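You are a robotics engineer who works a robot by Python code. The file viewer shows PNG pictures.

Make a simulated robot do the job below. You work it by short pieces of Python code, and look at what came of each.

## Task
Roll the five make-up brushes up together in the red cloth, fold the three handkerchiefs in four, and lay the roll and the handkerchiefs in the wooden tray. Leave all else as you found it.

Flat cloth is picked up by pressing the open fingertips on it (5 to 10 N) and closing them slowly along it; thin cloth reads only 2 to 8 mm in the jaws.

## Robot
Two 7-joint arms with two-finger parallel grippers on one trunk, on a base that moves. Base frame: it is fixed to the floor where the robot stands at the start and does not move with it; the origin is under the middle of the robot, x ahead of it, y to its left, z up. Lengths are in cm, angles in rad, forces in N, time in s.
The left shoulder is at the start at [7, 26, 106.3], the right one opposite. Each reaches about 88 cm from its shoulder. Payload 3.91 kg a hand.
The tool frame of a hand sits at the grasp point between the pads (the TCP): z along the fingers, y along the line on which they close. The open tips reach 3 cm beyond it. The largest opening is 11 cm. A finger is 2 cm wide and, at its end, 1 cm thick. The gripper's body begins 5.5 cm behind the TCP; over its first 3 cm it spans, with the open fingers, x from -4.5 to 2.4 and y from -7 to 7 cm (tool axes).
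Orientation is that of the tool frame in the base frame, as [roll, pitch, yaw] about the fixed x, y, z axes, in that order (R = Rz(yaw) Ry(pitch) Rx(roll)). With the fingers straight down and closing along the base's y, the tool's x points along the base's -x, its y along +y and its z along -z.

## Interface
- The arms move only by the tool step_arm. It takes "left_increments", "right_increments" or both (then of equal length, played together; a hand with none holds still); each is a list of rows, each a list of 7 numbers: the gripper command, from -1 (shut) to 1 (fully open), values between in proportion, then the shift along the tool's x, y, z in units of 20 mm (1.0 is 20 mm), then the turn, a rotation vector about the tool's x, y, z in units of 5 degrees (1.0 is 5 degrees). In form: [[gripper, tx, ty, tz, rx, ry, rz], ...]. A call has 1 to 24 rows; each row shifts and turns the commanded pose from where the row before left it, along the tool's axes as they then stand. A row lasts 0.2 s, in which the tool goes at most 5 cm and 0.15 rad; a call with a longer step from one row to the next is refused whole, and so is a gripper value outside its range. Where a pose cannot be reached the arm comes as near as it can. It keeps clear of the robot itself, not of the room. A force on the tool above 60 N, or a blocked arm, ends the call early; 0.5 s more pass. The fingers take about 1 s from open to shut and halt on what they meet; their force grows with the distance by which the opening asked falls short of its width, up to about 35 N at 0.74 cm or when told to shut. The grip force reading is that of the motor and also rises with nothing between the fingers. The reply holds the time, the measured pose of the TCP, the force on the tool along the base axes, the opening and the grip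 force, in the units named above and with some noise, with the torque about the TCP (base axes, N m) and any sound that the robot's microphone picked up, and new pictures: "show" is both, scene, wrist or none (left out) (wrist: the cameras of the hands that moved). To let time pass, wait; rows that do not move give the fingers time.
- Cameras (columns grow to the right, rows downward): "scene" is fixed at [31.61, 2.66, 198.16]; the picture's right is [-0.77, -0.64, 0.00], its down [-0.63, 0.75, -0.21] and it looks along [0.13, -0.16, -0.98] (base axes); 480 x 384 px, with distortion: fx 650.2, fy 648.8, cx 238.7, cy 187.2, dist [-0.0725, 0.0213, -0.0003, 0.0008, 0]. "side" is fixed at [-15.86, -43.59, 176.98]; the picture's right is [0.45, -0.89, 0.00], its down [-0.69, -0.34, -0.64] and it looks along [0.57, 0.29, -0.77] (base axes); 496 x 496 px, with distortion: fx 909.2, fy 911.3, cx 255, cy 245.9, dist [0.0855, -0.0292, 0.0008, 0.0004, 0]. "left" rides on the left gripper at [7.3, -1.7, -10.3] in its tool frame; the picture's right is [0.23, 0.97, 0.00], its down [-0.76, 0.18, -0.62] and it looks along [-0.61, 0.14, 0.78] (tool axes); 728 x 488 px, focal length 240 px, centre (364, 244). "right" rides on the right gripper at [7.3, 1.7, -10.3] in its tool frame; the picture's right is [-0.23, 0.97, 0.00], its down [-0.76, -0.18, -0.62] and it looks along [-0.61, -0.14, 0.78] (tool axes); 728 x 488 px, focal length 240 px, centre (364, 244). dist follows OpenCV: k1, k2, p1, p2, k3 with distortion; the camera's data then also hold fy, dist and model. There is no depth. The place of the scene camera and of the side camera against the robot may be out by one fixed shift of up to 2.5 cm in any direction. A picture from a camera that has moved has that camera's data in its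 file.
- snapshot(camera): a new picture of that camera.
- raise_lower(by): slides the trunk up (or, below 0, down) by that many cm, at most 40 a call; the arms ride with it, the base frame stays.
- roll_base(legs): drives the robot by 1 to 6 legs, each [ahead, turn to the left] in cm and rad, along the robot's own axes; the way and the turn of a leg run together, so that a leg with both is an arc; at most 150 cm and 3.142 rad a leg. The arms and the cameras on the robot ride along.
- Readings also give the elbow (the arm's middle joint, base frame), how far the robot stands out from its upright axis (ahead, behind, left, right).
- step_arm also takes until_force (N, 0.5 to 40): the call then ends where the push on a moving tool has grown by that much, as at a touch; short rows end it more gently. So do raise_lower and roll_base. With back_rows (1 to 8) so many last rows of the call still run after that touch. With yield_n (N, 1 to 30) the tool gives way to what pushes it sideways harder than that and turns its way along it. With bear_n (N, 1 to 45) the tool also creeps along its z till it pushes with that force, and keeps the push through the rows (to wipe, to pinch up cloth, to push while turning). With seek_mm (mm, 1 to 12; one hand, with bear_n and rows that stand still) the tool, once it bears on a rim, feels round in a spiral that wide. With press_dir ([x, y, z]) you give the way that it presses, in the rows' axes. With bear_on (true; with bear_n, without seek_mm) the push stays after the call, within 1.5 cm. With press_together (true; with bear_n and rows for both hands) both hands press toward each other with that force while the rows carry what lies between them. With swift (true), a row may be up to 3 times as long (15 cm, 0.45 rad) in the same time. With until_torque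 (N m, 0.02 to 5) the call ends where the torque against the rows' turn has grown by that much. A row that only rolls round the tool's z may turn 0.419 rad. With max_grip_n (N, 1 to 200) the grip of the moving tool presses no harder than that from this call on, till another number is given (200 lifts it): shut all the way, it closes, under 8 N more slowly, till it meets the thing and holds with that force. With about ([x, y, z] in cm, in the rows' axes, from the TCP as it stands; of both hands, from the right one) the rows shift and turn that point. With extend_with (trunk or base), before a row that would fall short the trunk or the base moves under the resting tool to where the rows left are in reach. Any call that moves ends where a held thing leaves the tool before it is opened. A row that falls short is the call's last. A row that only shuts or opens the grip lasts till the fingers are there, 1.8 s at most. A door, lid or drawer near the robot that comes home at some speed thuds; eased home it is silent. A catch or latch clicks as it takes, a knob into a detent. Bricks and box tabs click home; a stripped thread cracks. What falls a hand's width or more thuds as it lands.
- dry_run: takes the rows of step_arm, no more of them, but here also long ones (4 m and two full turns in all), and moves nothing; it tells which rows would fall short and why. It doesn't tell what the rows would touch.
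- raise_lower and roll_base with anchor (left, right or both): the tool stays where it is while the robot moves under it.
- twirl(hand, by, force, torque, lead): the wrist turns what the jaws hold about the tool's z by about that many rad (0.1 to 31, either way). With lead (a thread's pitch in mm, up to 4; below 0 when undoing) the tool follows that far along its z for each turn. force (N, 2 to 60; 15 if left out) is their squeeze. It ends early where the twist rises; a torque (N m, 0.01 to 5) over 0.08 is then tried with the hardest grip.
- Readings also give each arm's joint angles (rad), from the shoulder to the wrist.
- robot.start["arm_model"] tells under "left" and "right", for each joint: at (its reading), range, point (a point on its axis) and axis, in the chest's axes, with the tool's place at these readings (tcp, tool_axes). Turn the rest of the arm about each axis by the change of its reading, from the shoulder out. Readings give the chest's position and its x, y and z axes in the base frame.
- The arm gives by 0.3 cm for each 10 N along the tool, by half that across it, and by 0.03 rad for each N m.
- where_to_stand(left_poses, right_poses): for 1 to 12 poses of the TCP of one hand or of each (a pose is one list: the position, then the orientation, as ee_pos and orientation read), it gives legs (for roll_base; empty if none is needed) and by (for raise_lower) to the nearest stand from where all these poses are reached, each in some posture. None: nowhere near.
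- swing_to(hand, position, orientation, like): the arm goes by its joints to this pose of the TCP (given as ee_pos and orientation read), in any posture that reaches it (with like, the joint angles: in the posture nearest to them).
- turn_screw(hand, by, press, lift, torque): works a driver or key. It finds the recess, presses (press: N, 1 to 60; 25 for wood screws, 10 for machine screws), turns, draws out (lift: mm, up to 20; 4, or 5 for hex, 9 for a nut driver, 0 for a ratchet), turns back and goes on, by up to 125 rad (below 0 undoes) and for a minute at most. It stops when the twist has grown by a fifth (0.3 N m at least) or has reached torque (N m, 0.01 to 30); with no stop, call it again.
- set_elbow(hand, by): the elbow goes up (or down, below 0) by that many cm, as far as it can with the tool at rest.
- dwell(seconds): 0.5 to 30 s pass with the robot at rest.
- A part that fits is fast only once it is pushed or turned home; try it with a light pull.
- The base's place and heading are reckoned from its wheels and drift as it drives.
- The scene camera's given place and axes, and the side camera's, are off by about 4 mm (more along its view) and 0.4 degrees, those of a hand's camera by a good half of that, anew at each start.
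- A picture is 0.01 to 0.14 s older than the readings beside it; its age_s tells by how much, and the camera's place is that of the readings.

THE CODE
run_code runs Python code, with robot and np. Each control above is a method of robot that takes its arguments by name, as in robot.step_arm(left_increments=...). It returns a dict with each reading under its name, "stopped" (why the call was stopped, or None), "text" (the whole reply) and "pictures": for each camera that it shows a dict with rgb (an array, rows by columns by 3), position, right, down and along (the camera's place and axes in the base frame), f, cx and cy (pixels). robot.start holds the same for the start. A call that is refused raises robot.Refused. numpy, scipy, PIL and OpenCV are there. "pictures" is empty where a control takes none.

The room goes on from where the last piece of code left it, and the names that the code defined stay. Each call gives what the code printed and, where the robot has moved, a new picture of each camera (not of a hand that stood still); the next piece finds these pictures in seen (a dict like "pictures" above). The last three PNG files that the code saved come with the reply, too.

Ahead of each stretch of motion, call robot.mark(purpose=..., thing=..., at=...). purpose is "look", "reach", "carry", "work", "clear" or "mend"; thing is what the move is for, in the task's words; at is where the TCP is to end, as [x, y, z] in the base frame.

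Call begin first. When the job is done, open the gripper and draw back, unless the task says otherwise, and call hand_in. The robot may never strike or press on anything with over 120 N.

Request:
begin()

```text
The code runs in /workdir/runs/start0.
clock: 0.0
left_ee_pos: [56.53, 5.05, 101.52]
left_orientation: [-3.142, 0.0, 3.142]
left_force: [0.0, 0.0, 0.0]
left_wrist_torque: [0.0, 0.0, 0.0]
left_width: 10.99
left_finger_force: 0.1
left_joint angles: [2.211, -0.026, -2.03, 1.246, -1.349, 0.754, 2.775]
left_elbow: [38.1, 22.3, 127.8]
right_ee_pos: [42.81, -34.23, 91.47]
right_orientation: [-3.142, -0.002, 3.142]
right_force: [0.0, 0.0, 0.0]
right_wrist_torque: [0.0, 0.0, 0.0]
right_width: 10.99
right_finger_force: 0.1
right_joint angles: [2.222, 0.88, -2.053, 2.187, -1.372, 0.349, 2.813]
right_elbow: [28.7, -53.4, 121.0]
trunk travel left (down, up): [-57.3, 36.7]
robot x, y, heading: [0.04, 0.37, 0.002]
stands out: [62.0, 28.0, 32.0, 61.0]
chest position: [0.02, -0.02, 106.29]
chest axes: [[1.0, 0.0, -0.0002], [0.0, 1.0, 0.0002], [0.0002, -0.0002, 1.0]]
at 0 s; pictures: scene, right, left, side
```

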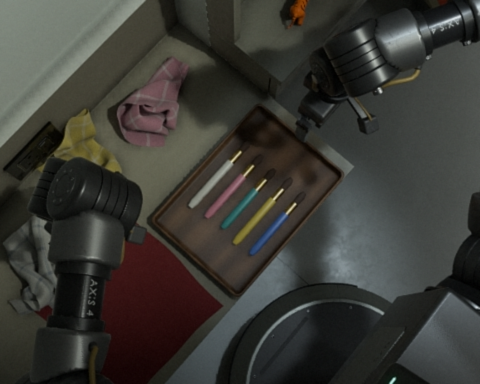

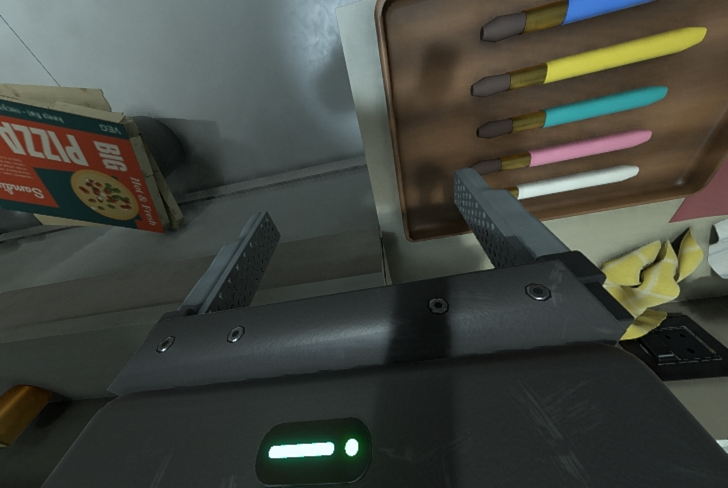

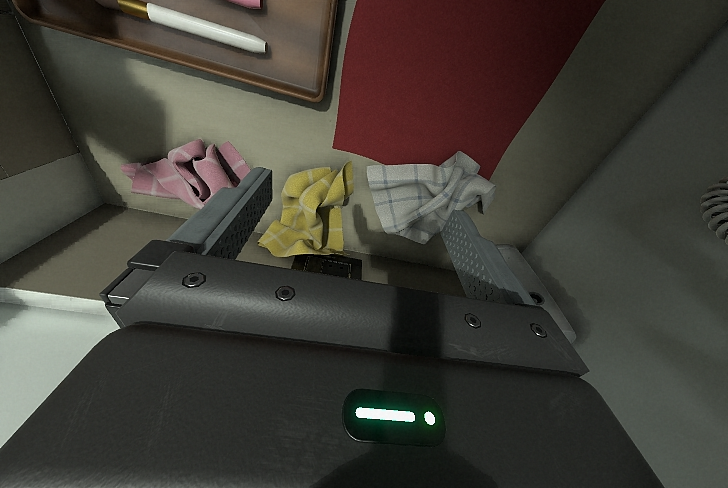

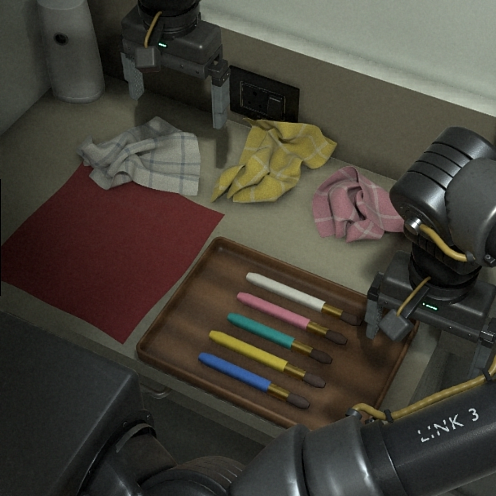

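```python
import numpy as np, cv2, json
from PIL import Image
st=robot.start
print(st.keys())
for k,v in st.items():
    if k not in('pictures','arm_model','text'): print(k,v)
for c,p in st['pictures'].items():
    print(c,{k:v for k,v in p.items() if k!='rgb'},p['rgb'].shape)
print(st['arm_model'])
def up(c,name,s=2,box=None,pics=None,gam=1.0):
    p=(pics or st['pictures'])[c]['rgb']
    if box: p=p[box[1]:box[3],box[0]:box[2]]
    p=(255*(p/255.)**gam).astype(np.uint8)
    Image.fromarray(cv2.resize(p,None,fx=s,fy=s,interpolation=cv2.INTER_CUBIC)).save(name)
up('scene','a.png',3,gam=.7);up('side','b.png',2.5,gam=.7);up('left','c.png',2,gam=.7)
import os;print(os.listdir('.'))
```

```text
dict_keys(['stopped', 'text', 'clock', 'left_ee_pos', 'left_orientation', 'left_force', 'left_wrist_torque', 'left_width', 'left_finger_force', 'left_joint angles', 'left_elbow', 'right_ee_pos', 'right_orientation', 'right_force', 'right_wrist_torque', 'right_width', 'right_finger_force', 'right_joint angles', 'right_elbow', 'trunk travel left (down, up)', 'robot x, y, heading', 'stands out', 'chest position', 'chest axes', 'pictures', 'arm_model'])
stopped None
clock 0.0
left_ee_pos [56.53, 5.05, 101.52]
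left_orientation [-3.142, 0.0, 3.142]
left_force [0.0, 0.0, 0.0]
left_wrist_torque [0.0, 0.0, 0.0]
left_width 10.99
left_finger_force 0.1
left_joint angles [2.211, -0.026, -2.03, 1.246, -1.349, 0.754, 2.775]
left_elbow [38.1, 22.3, 127.8]
right_ee_pos [42.81, -34.23, 91.47]
right_orientation [-3.142, -0.002, 3.142]
right_force [0.0, 0.0, 0.0]
right_wrist_torque [0.0, 0.0, 0.0]
right_width 10.99
right_finger_force 0.1
right_joint angles [2.222, 0.88, -2.053, 2.187, -1.372, 0.349, 2.813]
right_elbow [28.7, -53.4, 121.0]
trunk travel left (down, up) [-57.3, 36.7]
robot x, y, heading [0.04, 0.37, 0.002]
stands out [62.0, 28.0, 32.0, 61.0]
chest position [0.02, -0.02, 106.29]
chest axes [[1.0, 0.0, -0.0002], [0.0, 1.0, 0.0002], [0.0002, -0.0002, 1.0]]
scene {'position': array([ 31.61,   2.66, 198.16]), 'right': array([-0.7655, -0.6434,  0.    ]), 'down': array([-0.6297,  0.7492, -0.2055]), 'along': array([ 0.1322, -0.1573, -0.9787]), 'f': 650.2, 'cx': 238.7, 'cy': 187.2, 'fy': 648.8, 'dist': array([-0.0725,  0.0213, -0.0003,  0.0008,  0.    ]), 'model': 'radial', 'age_s': 0.092} (384, 480, 3)
right {'position': array([ 35.63, -32.51, 101.76]), 'right': array([ 2.268e-01,  9.740e-01, -2.000e-04]), 'down': array([ 0.7632, -0.1776,  0.6213]), 'along': array([ 0.6051, -0.141 , -0.7836]), 'f': 239.5, 'cx': 364.0, 'cy': 244.0, 'age_s': 0.042} (488, 728, 3)
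left {'position': array([ 49.32,   3.36, 111.82]), 'right': array([-2.276e-01,  9.737e-01,  6.000e-04]), 'down': array([0.7622, 0.1777, 0.6225]), 'along': array([ 0.6061,  0.1421, -0.7827]), 'f': 239.5, 'cx': 364.0, 'cy': 244.0, 'age_s': 0.046} (488, 728, 3)
side {'position': array([-15.86, -43.59, 176.98]), 'right': array([ 0.4486, -0.8937,  0.    ]), 'down': array([-0.686 , -0.3443, -0.641 ]), 'along': array([ 0.5728,  0.2875, -0.7676]), 'f': 909.2, 'cx': 255.0, 'cy': 245.9, 'fy': 911.3, 'dist': array([ 0.0855, -0.0292,  0.0008,  0.0004,  0.    ]), 'model': 'radial', 'age_s': 0.113} (496, 496, 3)
{'left': {'at': [2.21186, -0.02583, -2.03034, 1.24634, -1.34984, 0.75346, 2.7756], 'range': [[-1.15192, 2.96706], [-0.40143, 2.56563], [-2.56563, 2.56563], [0.03491, 2.51327], [-1.46608, 1.46608], [-2.00713, 2.00713], [-3.00197, 3.00197]], 'point': [[6.98, 18.8, 0.01], [6.98, 26.03, 0.0], [16.08, 25.74, 6.79], [38.06, 22.28, 21.48], [51.53, 3.19, 19.91], [56.48, 5.09, 14.26], [56.48, 5.08, 8.76]], 'axis': [[0.0, -1.0, 0.0002], [-0.5981, 0.0001, 0.8014], [-0.8011, 0.0258, -0.5979], [0.5452, 0.4433, -0.7115], [-0.6807, -0.2611, -0.6844], [-0.3579, 0.9338, -0.0004], [-0.0005, 0.0002, 1.0]], 'slides': [False, False, False, False, False, False, False], 'tcp': [56.49, 5.08, -4.74], 'tool_axes': [[-1.0, -0.0001, -0.0005], [-0.0001, 1.0, -0.0002], [0.0005, -0.0002, -1.0]]}, 'right': {'at': [2.2218, 0.88034, -2.05321, 2.18655, -1.37183, 0.34889, 2.8126], 'range': [[-1.15192, 2.96706], [-0.40143, 2.56563], [-2.56563, 2.56563], [0.03491, 2.51327], [-1.46608, 1.46608], [-2.00713, 2.00713], [-3.00197, 3.00197]], 'point': [[6.98, -18.76, 0.01], [6.98, -26.0, 0.01], [12.73, -34.75, 4.4], [28.71, -53.42, 14.77], [40.29, -33.34, 11.5], [42.8, -34.19, 4.21], [42.79, -34.2, -1.29]], 'axis': [[0.0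, -1.0, 0.0002], [0.6061, -0.0001, -0.7954], [0.5066, -0.7708, 0.3862], [-0.2526, 0.2956, 0.9213], [0.8897, -0.3034, 0.3412], [0.323, 0.9464, -0.0006], [-0.0009, -0.0003, -1.0]], 'slides': [False, False, False, False, False, False, False], 'tcp': [42.78, -34.2, -14.79], 'tool_axes': [[-1.0, -0.0001, 0.0009], [-0.0001, 1.0, -0.0003], [-0.0009, -0.0003, -1.0]]}}
['now.json', '.link', '.new', 'a.png', '.mark', 'c.png', '.shown', 'printed.txt', 'pics', 'b.png']
at 0 s; pictures: a.png, b.png, c.png
```

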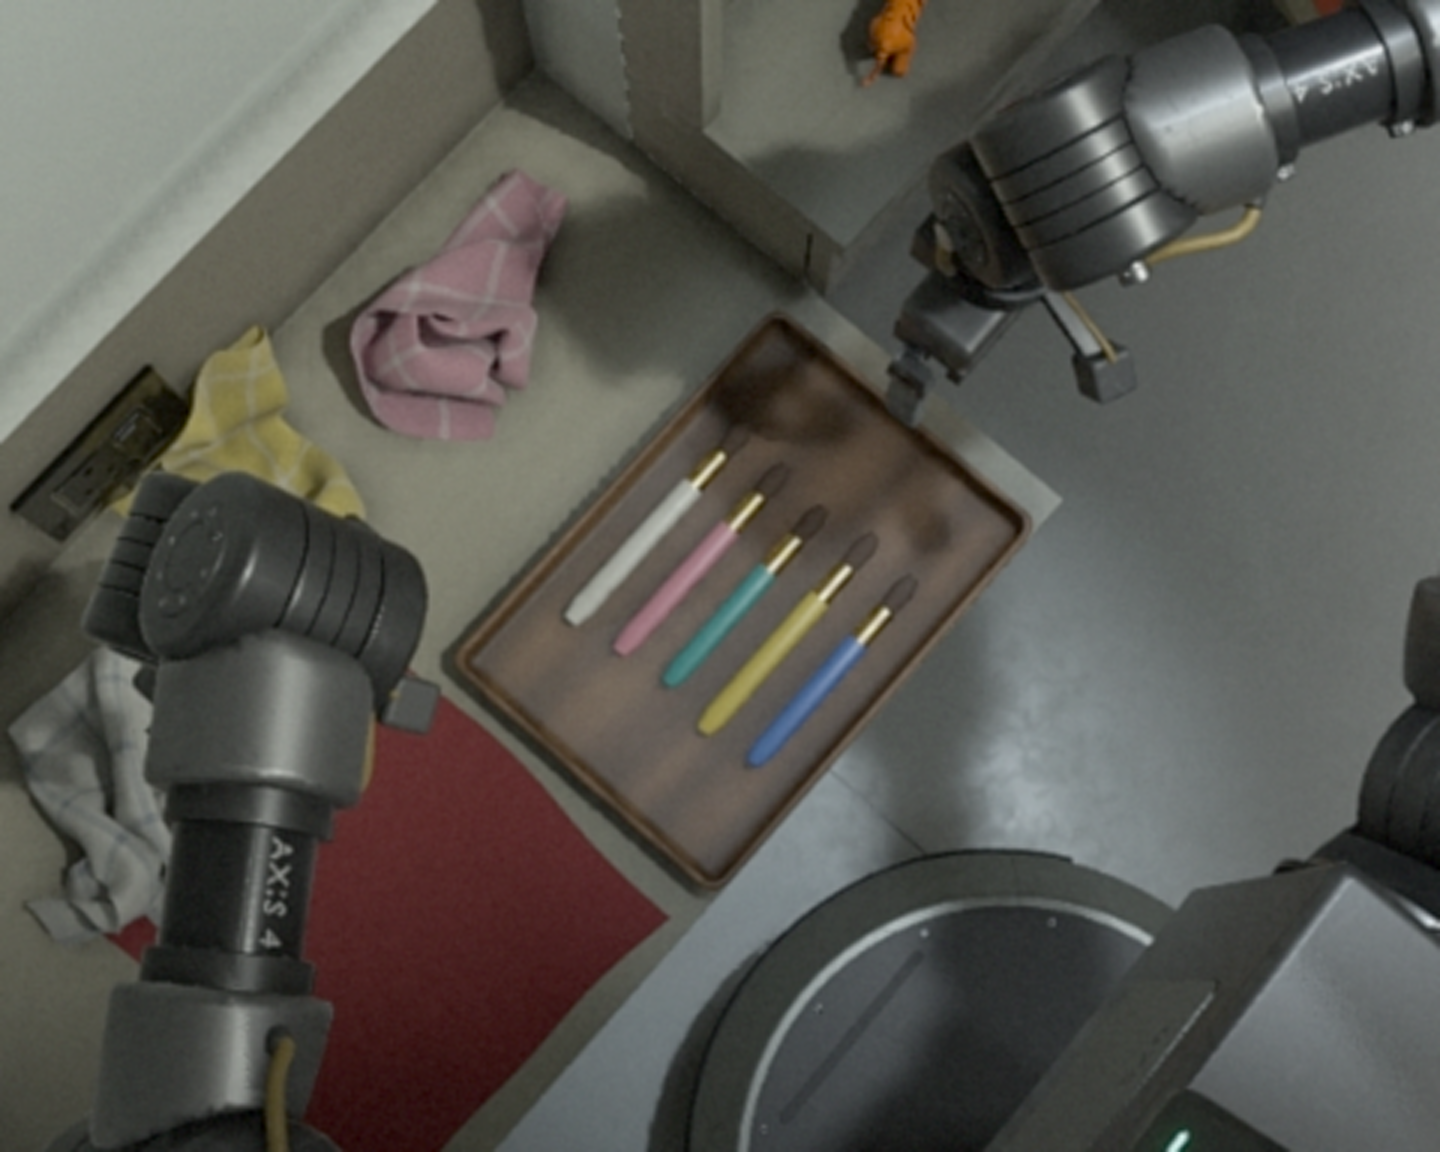

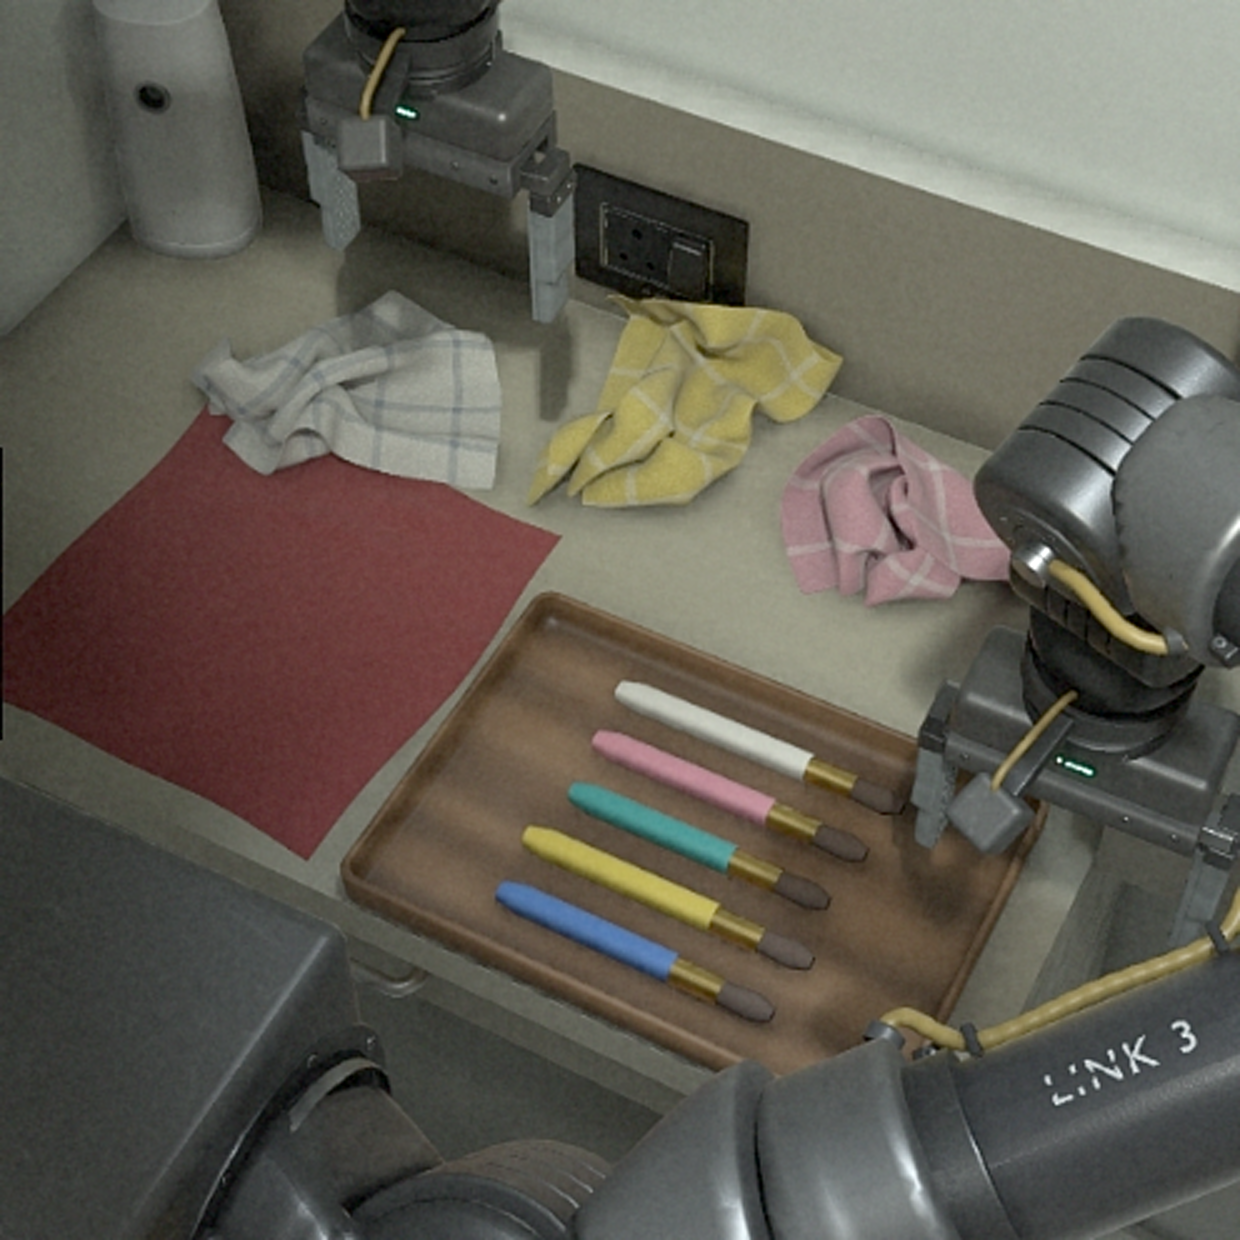

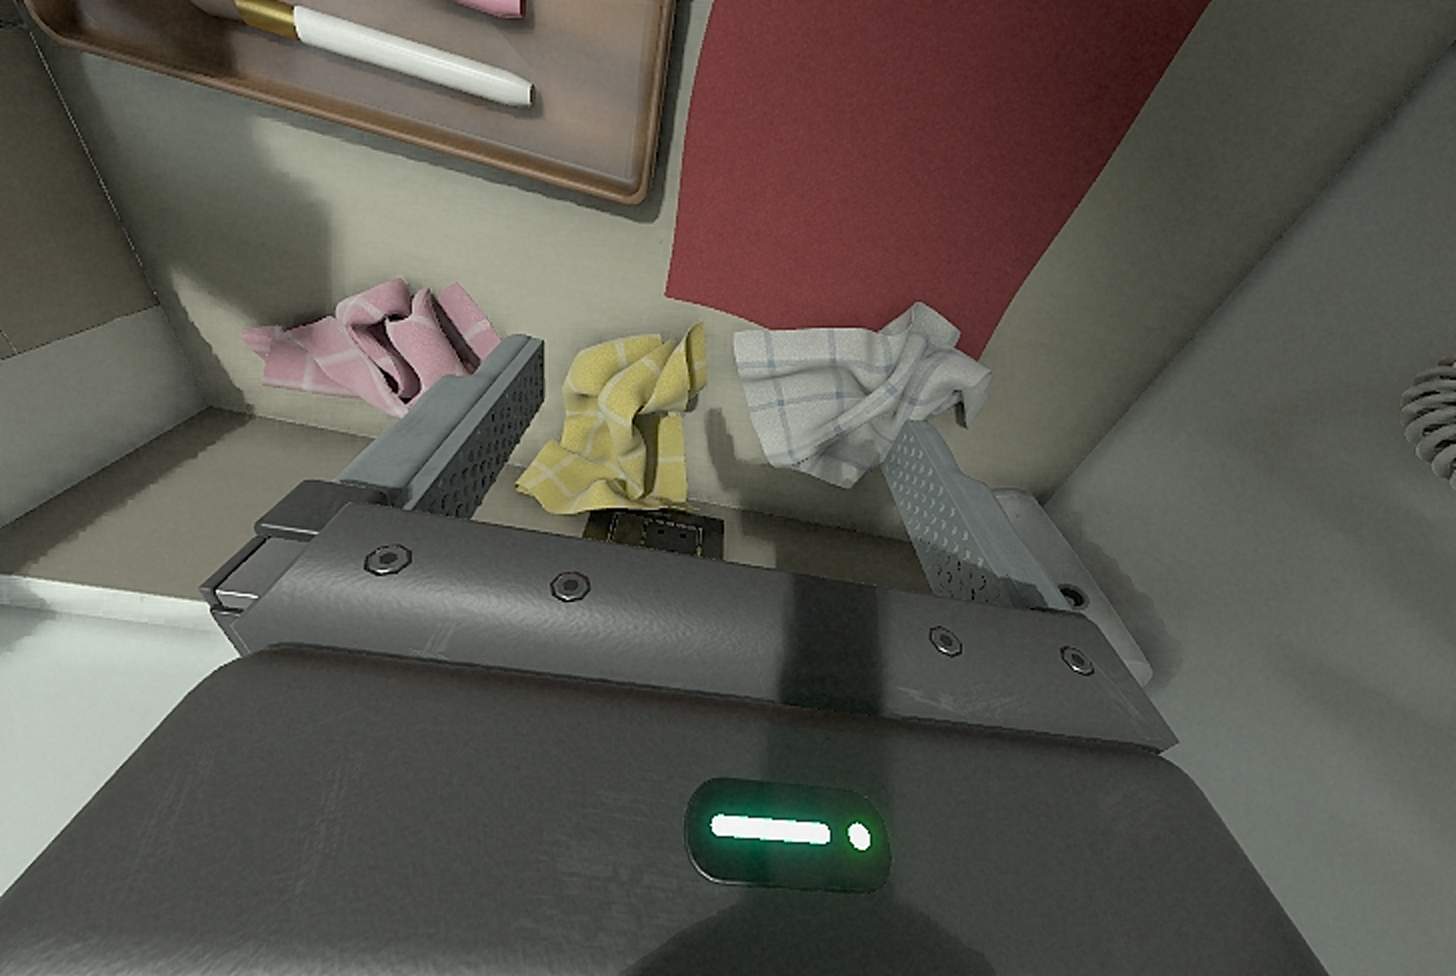

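```python
from scipy.spatial.transform import Rotation as Rot
from scipy.optimize import least_squares
OFF={'scene':np.zeros(3),'side':np.zeros(3)}
def cam(c,pics=None):
    p=dict((pics or seen)[c]); p['position']=np.array(p['position'])+OFF.get(c,0); return p
def Kof(p): return np.array([[p['f'],0,p['cx']],[0,p.get('fy',p['f']),p['cy']],[0,0,1.]])
def ray(p,u,v):
    d=np.array(p.get('dist',np.zeros(5)),float)
    x=cv2.undistortPoints(np.array([[[u,v]]],float),Kof(p),d)[0,0]
    r=x[0]*np.array(p['right'])+x[1]*np.array(p['down'])+np.array(p['along'])
    return np.array(p['position']),r/np.linalg.norm(r)
def proj(p,X):
    X=np.atleast_2d(X).astype(float)-p['position']
    Rm=np.array([p['right'],p['down'],p['along']])
    Y=X@Rm.T
    d=np.array(p.get('dist',np.zeros(5)),float)
    x=Y[:,0]/Y[:,2];y=Y[:,1]/Y[:,2];r2=x*x+y*y
    k=1+d[0]*r2+d[1]*r2**2+d[4]*r2**3
    xd=x*k+2*d[2]*x*y+d[3]*(r2+2*x*x); yd=y*k+d[2]*(r2+2*y*y)+2*d[3]*x*y
    uv=np.c_[xd*p['f']+p['cx'],yd*p.get('fy',p['f'])+p['cy']]
    uv[Y[:,2]<0.1]=-1e4
    return uv
def onz(p,u,v,z):
    o,r=ray(p,u,v); return o+r*(z-o[2])/r[2]
def tri(obs):
    A=np.zeros((3,3));b=np.zeros(3);rs=[]
    for p,u,v in obs:
        o,r=ray(p,u,v);M=np.eye(3)-np.outer(r,r);A+=M;b+=M@o;rs.append((o,M))
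    X=np.linalg.solve(A,b)
    return X.round(2),[round(float(np.linalg.norm(M@(X-o))),2) for o,M in rs]
P0=st['pictures']
up('right','a.png',3,box=(330,0,728,330),gam=.7)
up('left','b.png',4,box=(100,0,520,270),gam=.7)
L,R,SC,SI=[cam(c,P0) for c in('left','right','scene','side')]
print(tri([(L,333,148),(R,669,222)]))
print(tri([(L,266,47),(R,638,171)]))
print(tri([(L,148,11),(R,518,191)]))
print(tri([(SC,568/3,618/3),(SI,617/2.5,690/2.5)]))
print(tri([(SC,668/3,917/3),(SI,308/2.5,859/2.5)]))
print(tri([(L,333,148),(SI,561/2.5,537/2.5)]))
```

```text
(array([60.72,  1.46, 76.16]), [0.01, 0.01])
(array([51.21, -7.21, 77.79]), [0.01, 0.01])
(array([ 50.93, -18.86,  77.75]), [0.12, 0.12])
(array([52.62, -7.93, 78.05]), [0.02, 0.02])
(array([36.02,  2.02, 76.91]), [0.19, 0.19])
(array([61.06,  0.93, 77.24]), [0.87, 0.87])
at 0 s; pictures: a.png, b.png
```

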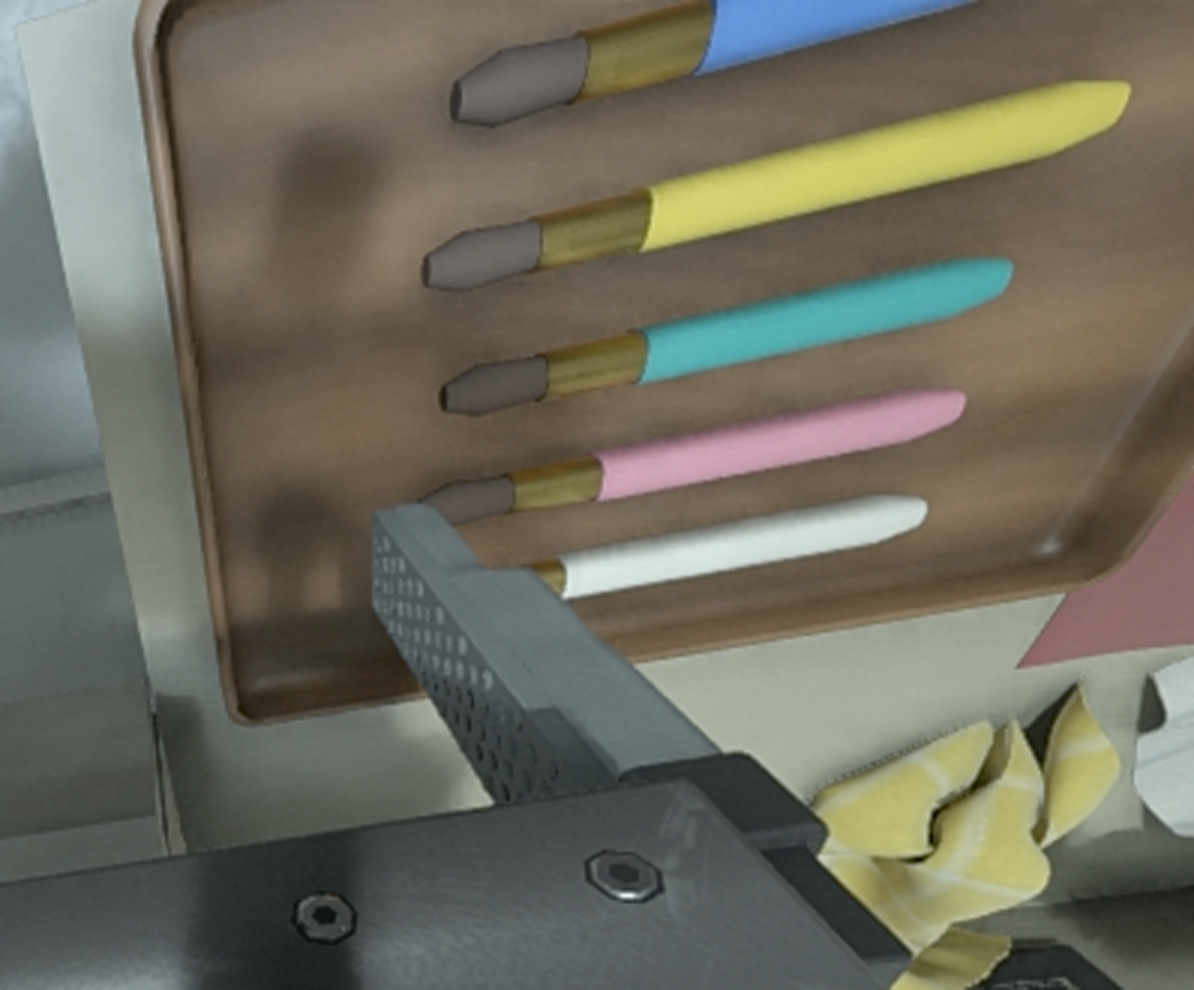

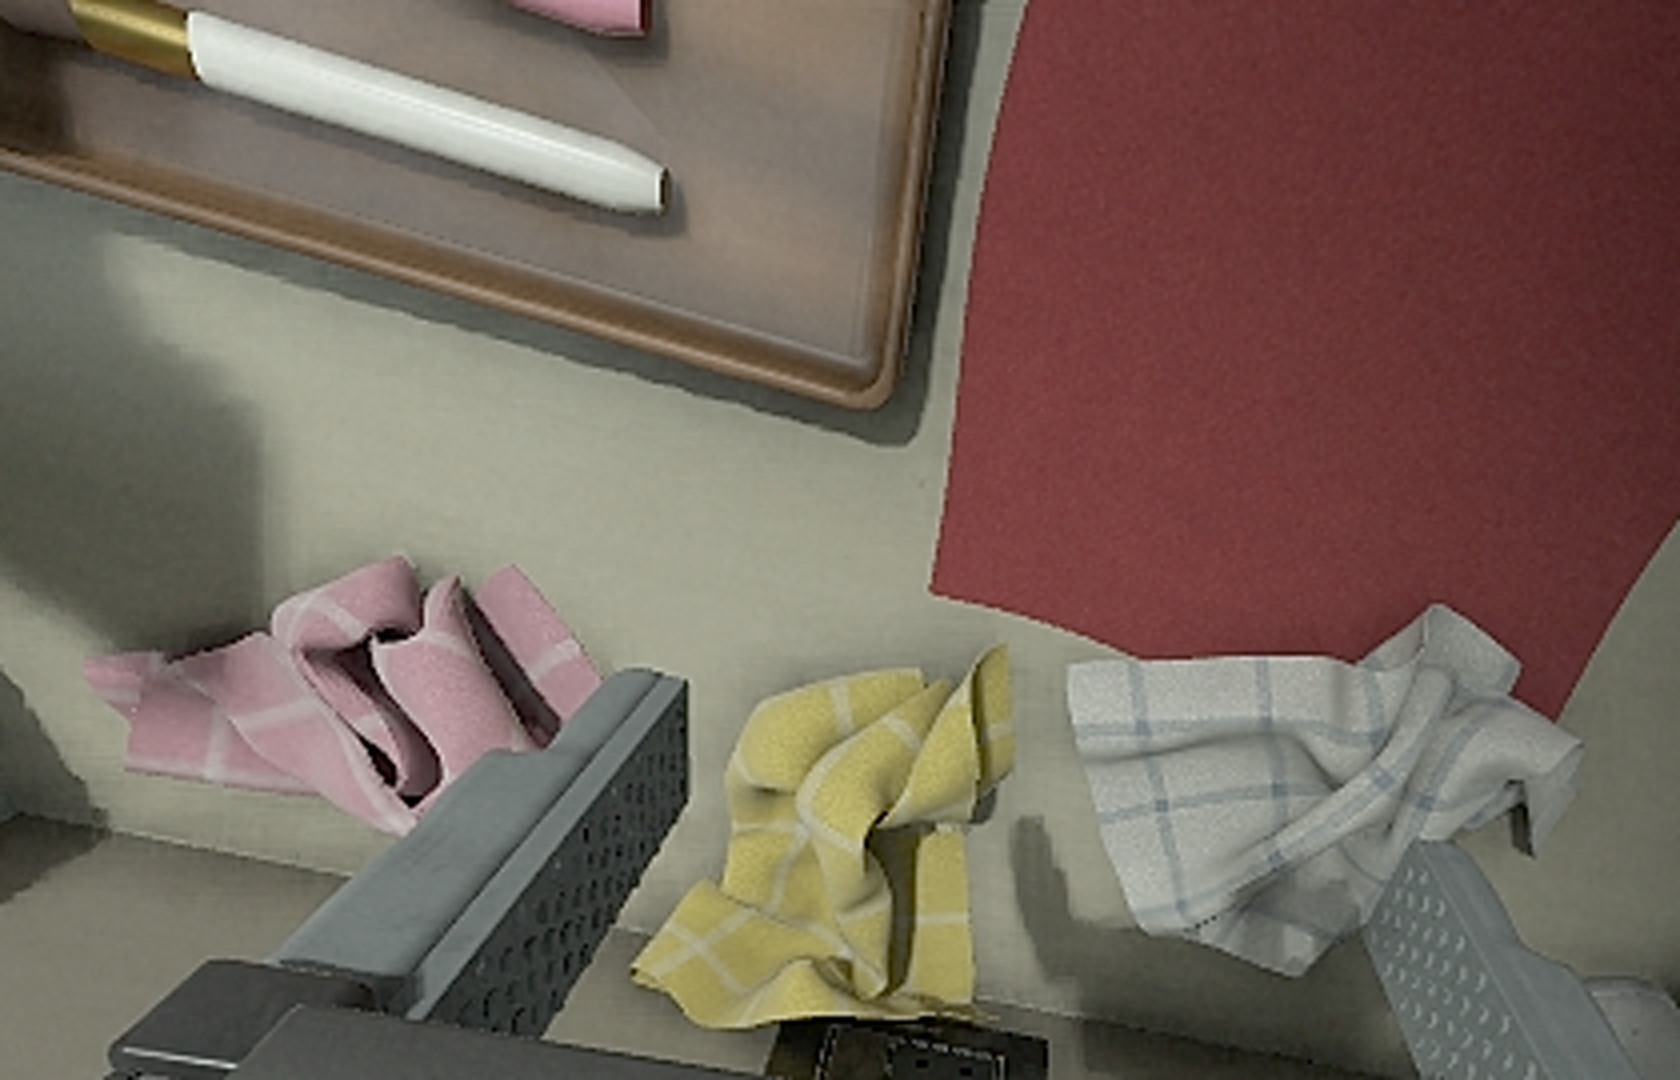

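```python
TZ=76.1
pts={'redc':tri([(L,100+931/4,593/4),(R,330+1018/3,667/3)])[0],
 'wt':tri([(L,100+664/4,189/4),(R,330+926/3,510/3)])[0],
 'wf':tri([(L,100+191/4,44/4),(R,330+563/3,579/3)])[0]}
print(pts)
side_obs=[(pts['redc'],561/2.5,537/2.5),(pts['wt'],617/2.5,690/2.5),(pts['wf'],808/2.5,766/2.5)]
scene_obs=[(pts['wt'],568/3,620/3),(pts['wf'],692/3,485/3)]
for c,obs in(('side',side_obs),('scene',scene_obs)):
    p0=dict(P0[c])
    def f(o):
        p=dict(p0);p['position']=p0['position']+o
        return np.r_[np.concatenate([proj(p,X)[0]-[u-.3,v-.3] for X,u,v in obs]),o*0.3]
    s=least_squares(f,np.zeros(3));print(c,s.x,s.fun.round(1));OFF[c]=s.x
def ortho(c,name=None,pics=None,z=None,xr=(28,90),yr=(-42,48),s=14,gam=.7,grid=5,p=None):
    p=p or cam(c,pics); z=TZ if z is None else z
    xs=np.arange(xr[1],xr[0],-1/s);ys=np.arange(yr[1],yr[0],-1/s)
    Y,X=np.meshgrid(ys,xs)
    uv=proj(p,np.c_[X.ravel(),Y.ravel(),np.full(X.size,z)]).reshape(*X.shape,2).astype(np.float32)
    im=cv2.remap(p['rgb'],uv[...,0],uv[...,1],cv2.INTER_CUBIC)
    im=(255*(im/255.)**gam).astype(np.uint8)
    if grid:
        ov=im.copy()
        for x in range(int(np.ceil(xr[0]/grid)*grid),int(xr[1])+1,grid):
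            r=int((xr[1]-x)*s);cv2.line(ov,(0,r),(im.shape[1],r),(0,255,255),1)
            cv2.putText(im,str(x),(2,r-2),0,.45,(255,255,0),1);cv2.putText(ov,str(x),(2,r-2),0,.45,(255,255,0),1)
        for y in range(int(np.ceil(yr[0]/grid)*grid),int(yr[1])+1,grid):
            cc=int((yr[1]-y)*s);cv2.line(ov,(cc,0),(cc,im.shape[0]),(0,255,255),1)
            cv2.putText(im,str(y),(cc+2,12),0,.45,(255,255,0),1);cv2.putText(ov,str(y),(cc+2,12),0,.45,(255,255,0),1)
        im=cv2.addWeighted(im,.75,ov,.25,0)
    if name: Image.fromarray(im).save(name)
    return im
ortho('scene','a.png',P0);ortho('side','b.png',P0);ortho('left','c.png',P0)
```

```text
{'redc': array([60.73,  1.43, 76.23]), 'wt': array([51.17, -7.19, 77.78]), 'wf': array([ 51.01, -18.89,  77.84])}
side [-1.71336722  0.54311895 -0.14347087] [-0.3  0.7 -0.2 -0.9  0.4  0.2 -0.5  0.2 -0. ]
scene [-1.40096052  0.64657742  0.01378982] [ 0.3  0.3 -0.3 -0.3 -0.4  0.2  0. ]
at 0 s; pictures: a.png, b.png, c.png
```

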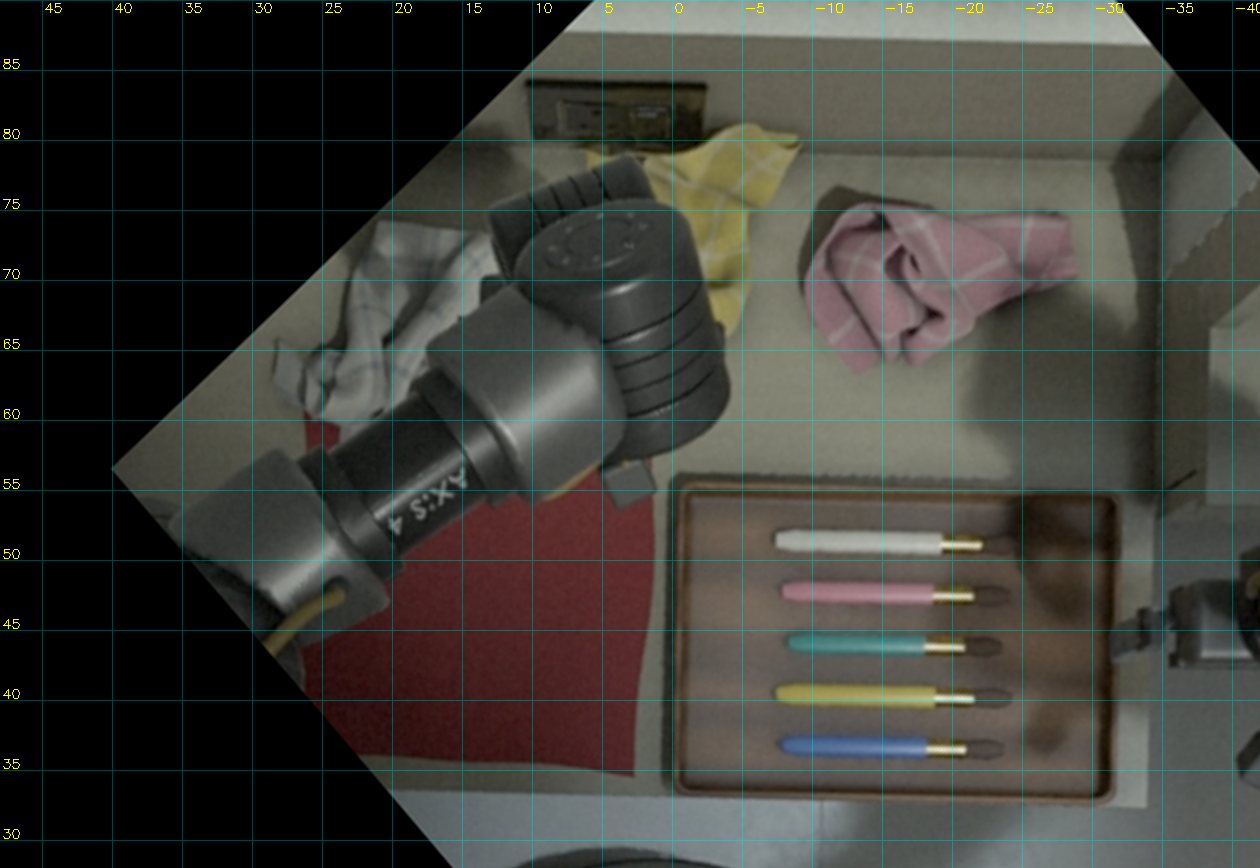

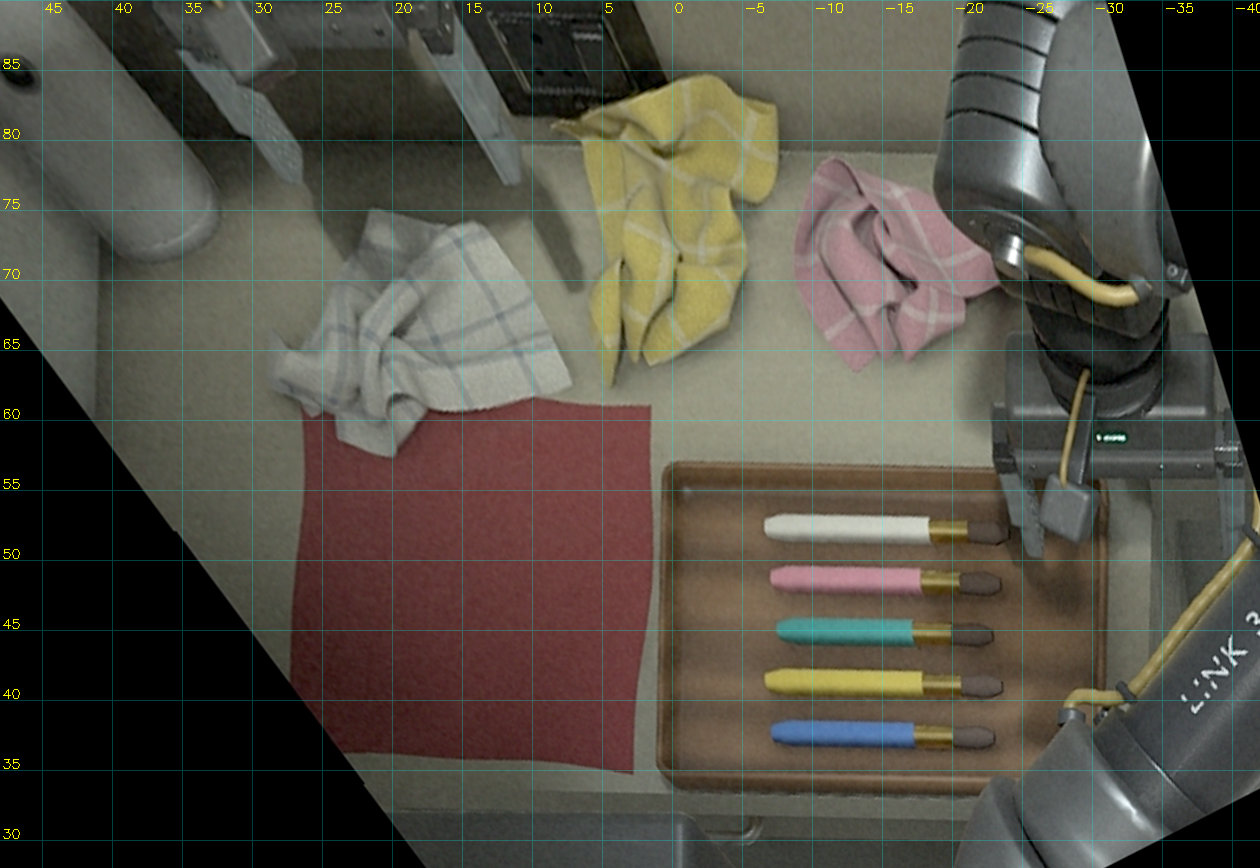

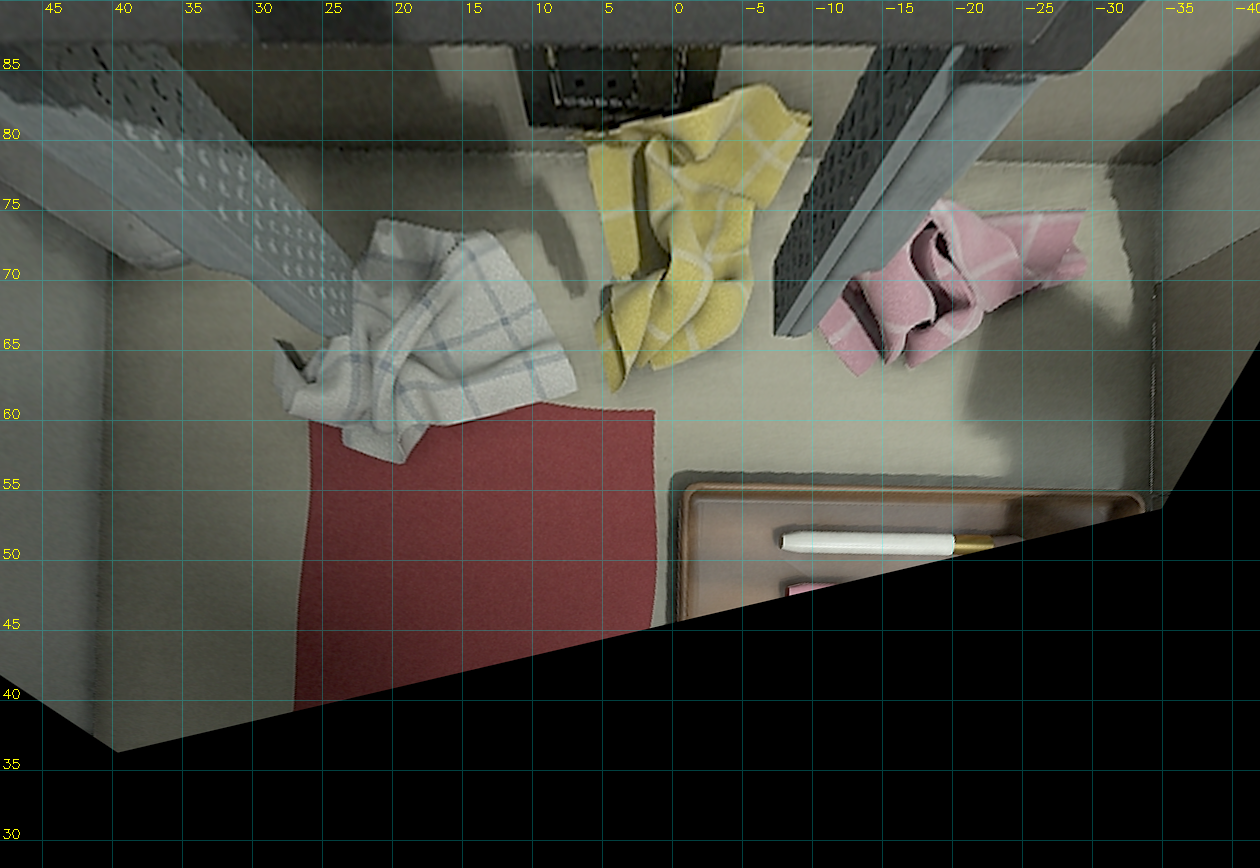

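```python
AM=st['arm_model']
def fk(h,q,chest=np.array([0.02,-0.02,106.29])):
    m=AM[h];Rm=np.eye(3);t=np.zeros(3);pts=[]
    for i in range(7):
        p=np.array(m['point'][i]);a=np.array(m['axis'][i]);a=a/np.linalg.norm(a)
        pts.append(Rm@p+t+chest)
        Ri=Rot.from_rotvec(a*(q[i]-m['at'][i])).as_matrix()
        t=Rm@(p-Ri@p)+t;Rm=Rm@Ri
    return Rm@np.array(m['tcp'])+t+chest,Rm@np.array(m['tool_axes']).T,np.array(pts)
def Rdown(yaw=0.,tilt=(0,0,0)):
    # yaw in deg from the start orientation; tilt = rotation vector in base axes (deg)
    return Rot.from_rotvec(np.radians(tilt)).as_matrix()@Rot.from_euler('z',yaw,degrees=True).as_matrix()@np.diag([-1.,1,-1])
def ik(h,p,Rm,q0=None,ey=None,chest=np.array([0.02,-0.02,106.29])):
    m=AM[h];q0=np.array(m['at'] if q0 is None else q0);rg=np.array(m['range'])
    def f(q):
        a,B,pts=fk(h,q,chest)
        r=[a-p,30*Rot.from_matrix(B@Rm.T).as_rotvec(),0.02*(q-q0)]
        if ey is not None: r.append([0.05*(pts[3][1]-ey)])
        return np.concatenate(r)
    s=least_squares(f,np.clip(q0,rg[:,0]+.021,rg[:,1]-.021),bounds=(rg[:,0]+.02,rg[:,1]-.02))
    return s.x,np.linalg.norm(s.fun[:6]),fk(h,s.x,chest)[2]
np.set_printoptions(precision=2,suppress=True,linewidth=150)
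for p in([45,14.5,79.5],[37,23,79.5],[37,-15,80],[51,-15,80],[60,25,79.5]):
    for ey in(0,60):
        q,e,pts=ik('left',np.array(p),Rdown(-90),ey=ey);print(p,ey,q,round(e,2),pts[3])
o,r=ray(L,715,210);print('cord',[o+r*(y-o[1])/r[1] for y in(35,38,41)])
print('wall top corner rays',[ (lambda o,r:o+r*(41-o[1])/r[1])(*ray(L,u,v)) for u,v in((727,30),(727,250),(727,487),(600,487))])
print(robot.dry_run(left_increments=[[1,5,5,5,0,0,18]])['text'])
up('right','a.png',2,gam=.6)
```

```text
[45, 14.5, 79.5] 0 [ 2.16  0.09 -2.55  2.08 -0.54  0.17  1.77] 0.11 [ 39.85  27.55 125.27]
[45, 14.5, 79.5] 60 [ 1.66  0.4  -1.7   2.03 -1.45  0.03  1.63] 0.08 [ 42.98  37.8  109.  ]
[37, 23, 79.5] 0 [ 2.17  0.35 -2.55  2.41 -0.68 -0.08  1.74] 0.18 [ 38.34  37.23 124.54]
[37, 23, 79.5] 60 [ 1.67  0.64 -1.73  2.43 -1.45 -0.02  1.78] 0.05 [ 39.02  46.21 109.15]
[37, -15, 80] 0 [ 1.66 -0.38 -1.65  1.52 -1.45  0.08  1.9 ] 0.71 [ 40.86   9.06 108.98]
[37, -15, 80] 60 [ 1.66 -0.38 -1.65  1.52 -1.45  0.08  1.9 ] 0.71 [ 40.86   9.06 108.98]
[51, -15, 80] 0 [ 1.64 -0.38 -1.7   0.98 -1.44  0.14  1.37] 1.91 [ 40.91   9.07 108.35]
[51, -15, 80] 60 [ 1.65 -0.38 -1.7   0.98 -1.43  0.14  1.37] 1.91 [ 40.91   9.07 108.41]
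[60, 25, 79.5] 0 [ 2.    0.28 -2.55  1.5  -0.75  0.46  1.21] 0.11 [ 41.57  34.76 119.32]
[60, 25, 79.5] 60 [ 1.66  0.46 -1.75  1.35 -1.45  0.1   0.89] 0.07 [ 42.11  40.25 108.71]
cord [array([52.69, 35.  , 93.99]), array([53.01, 38.  , 92.3 ]), array([53.33, 41.  , 90.6 ])]
wall top corner rays [array([38.49, 41.  , 77.3 ]), array([55.82, 41.  , 94.04]), array([ 70.97,  41.  , 108.68]), array([ 83.24,  41.  , 107.4 ])]
every row is in reach
at 0 s; pictures: scene, side, a.png
```

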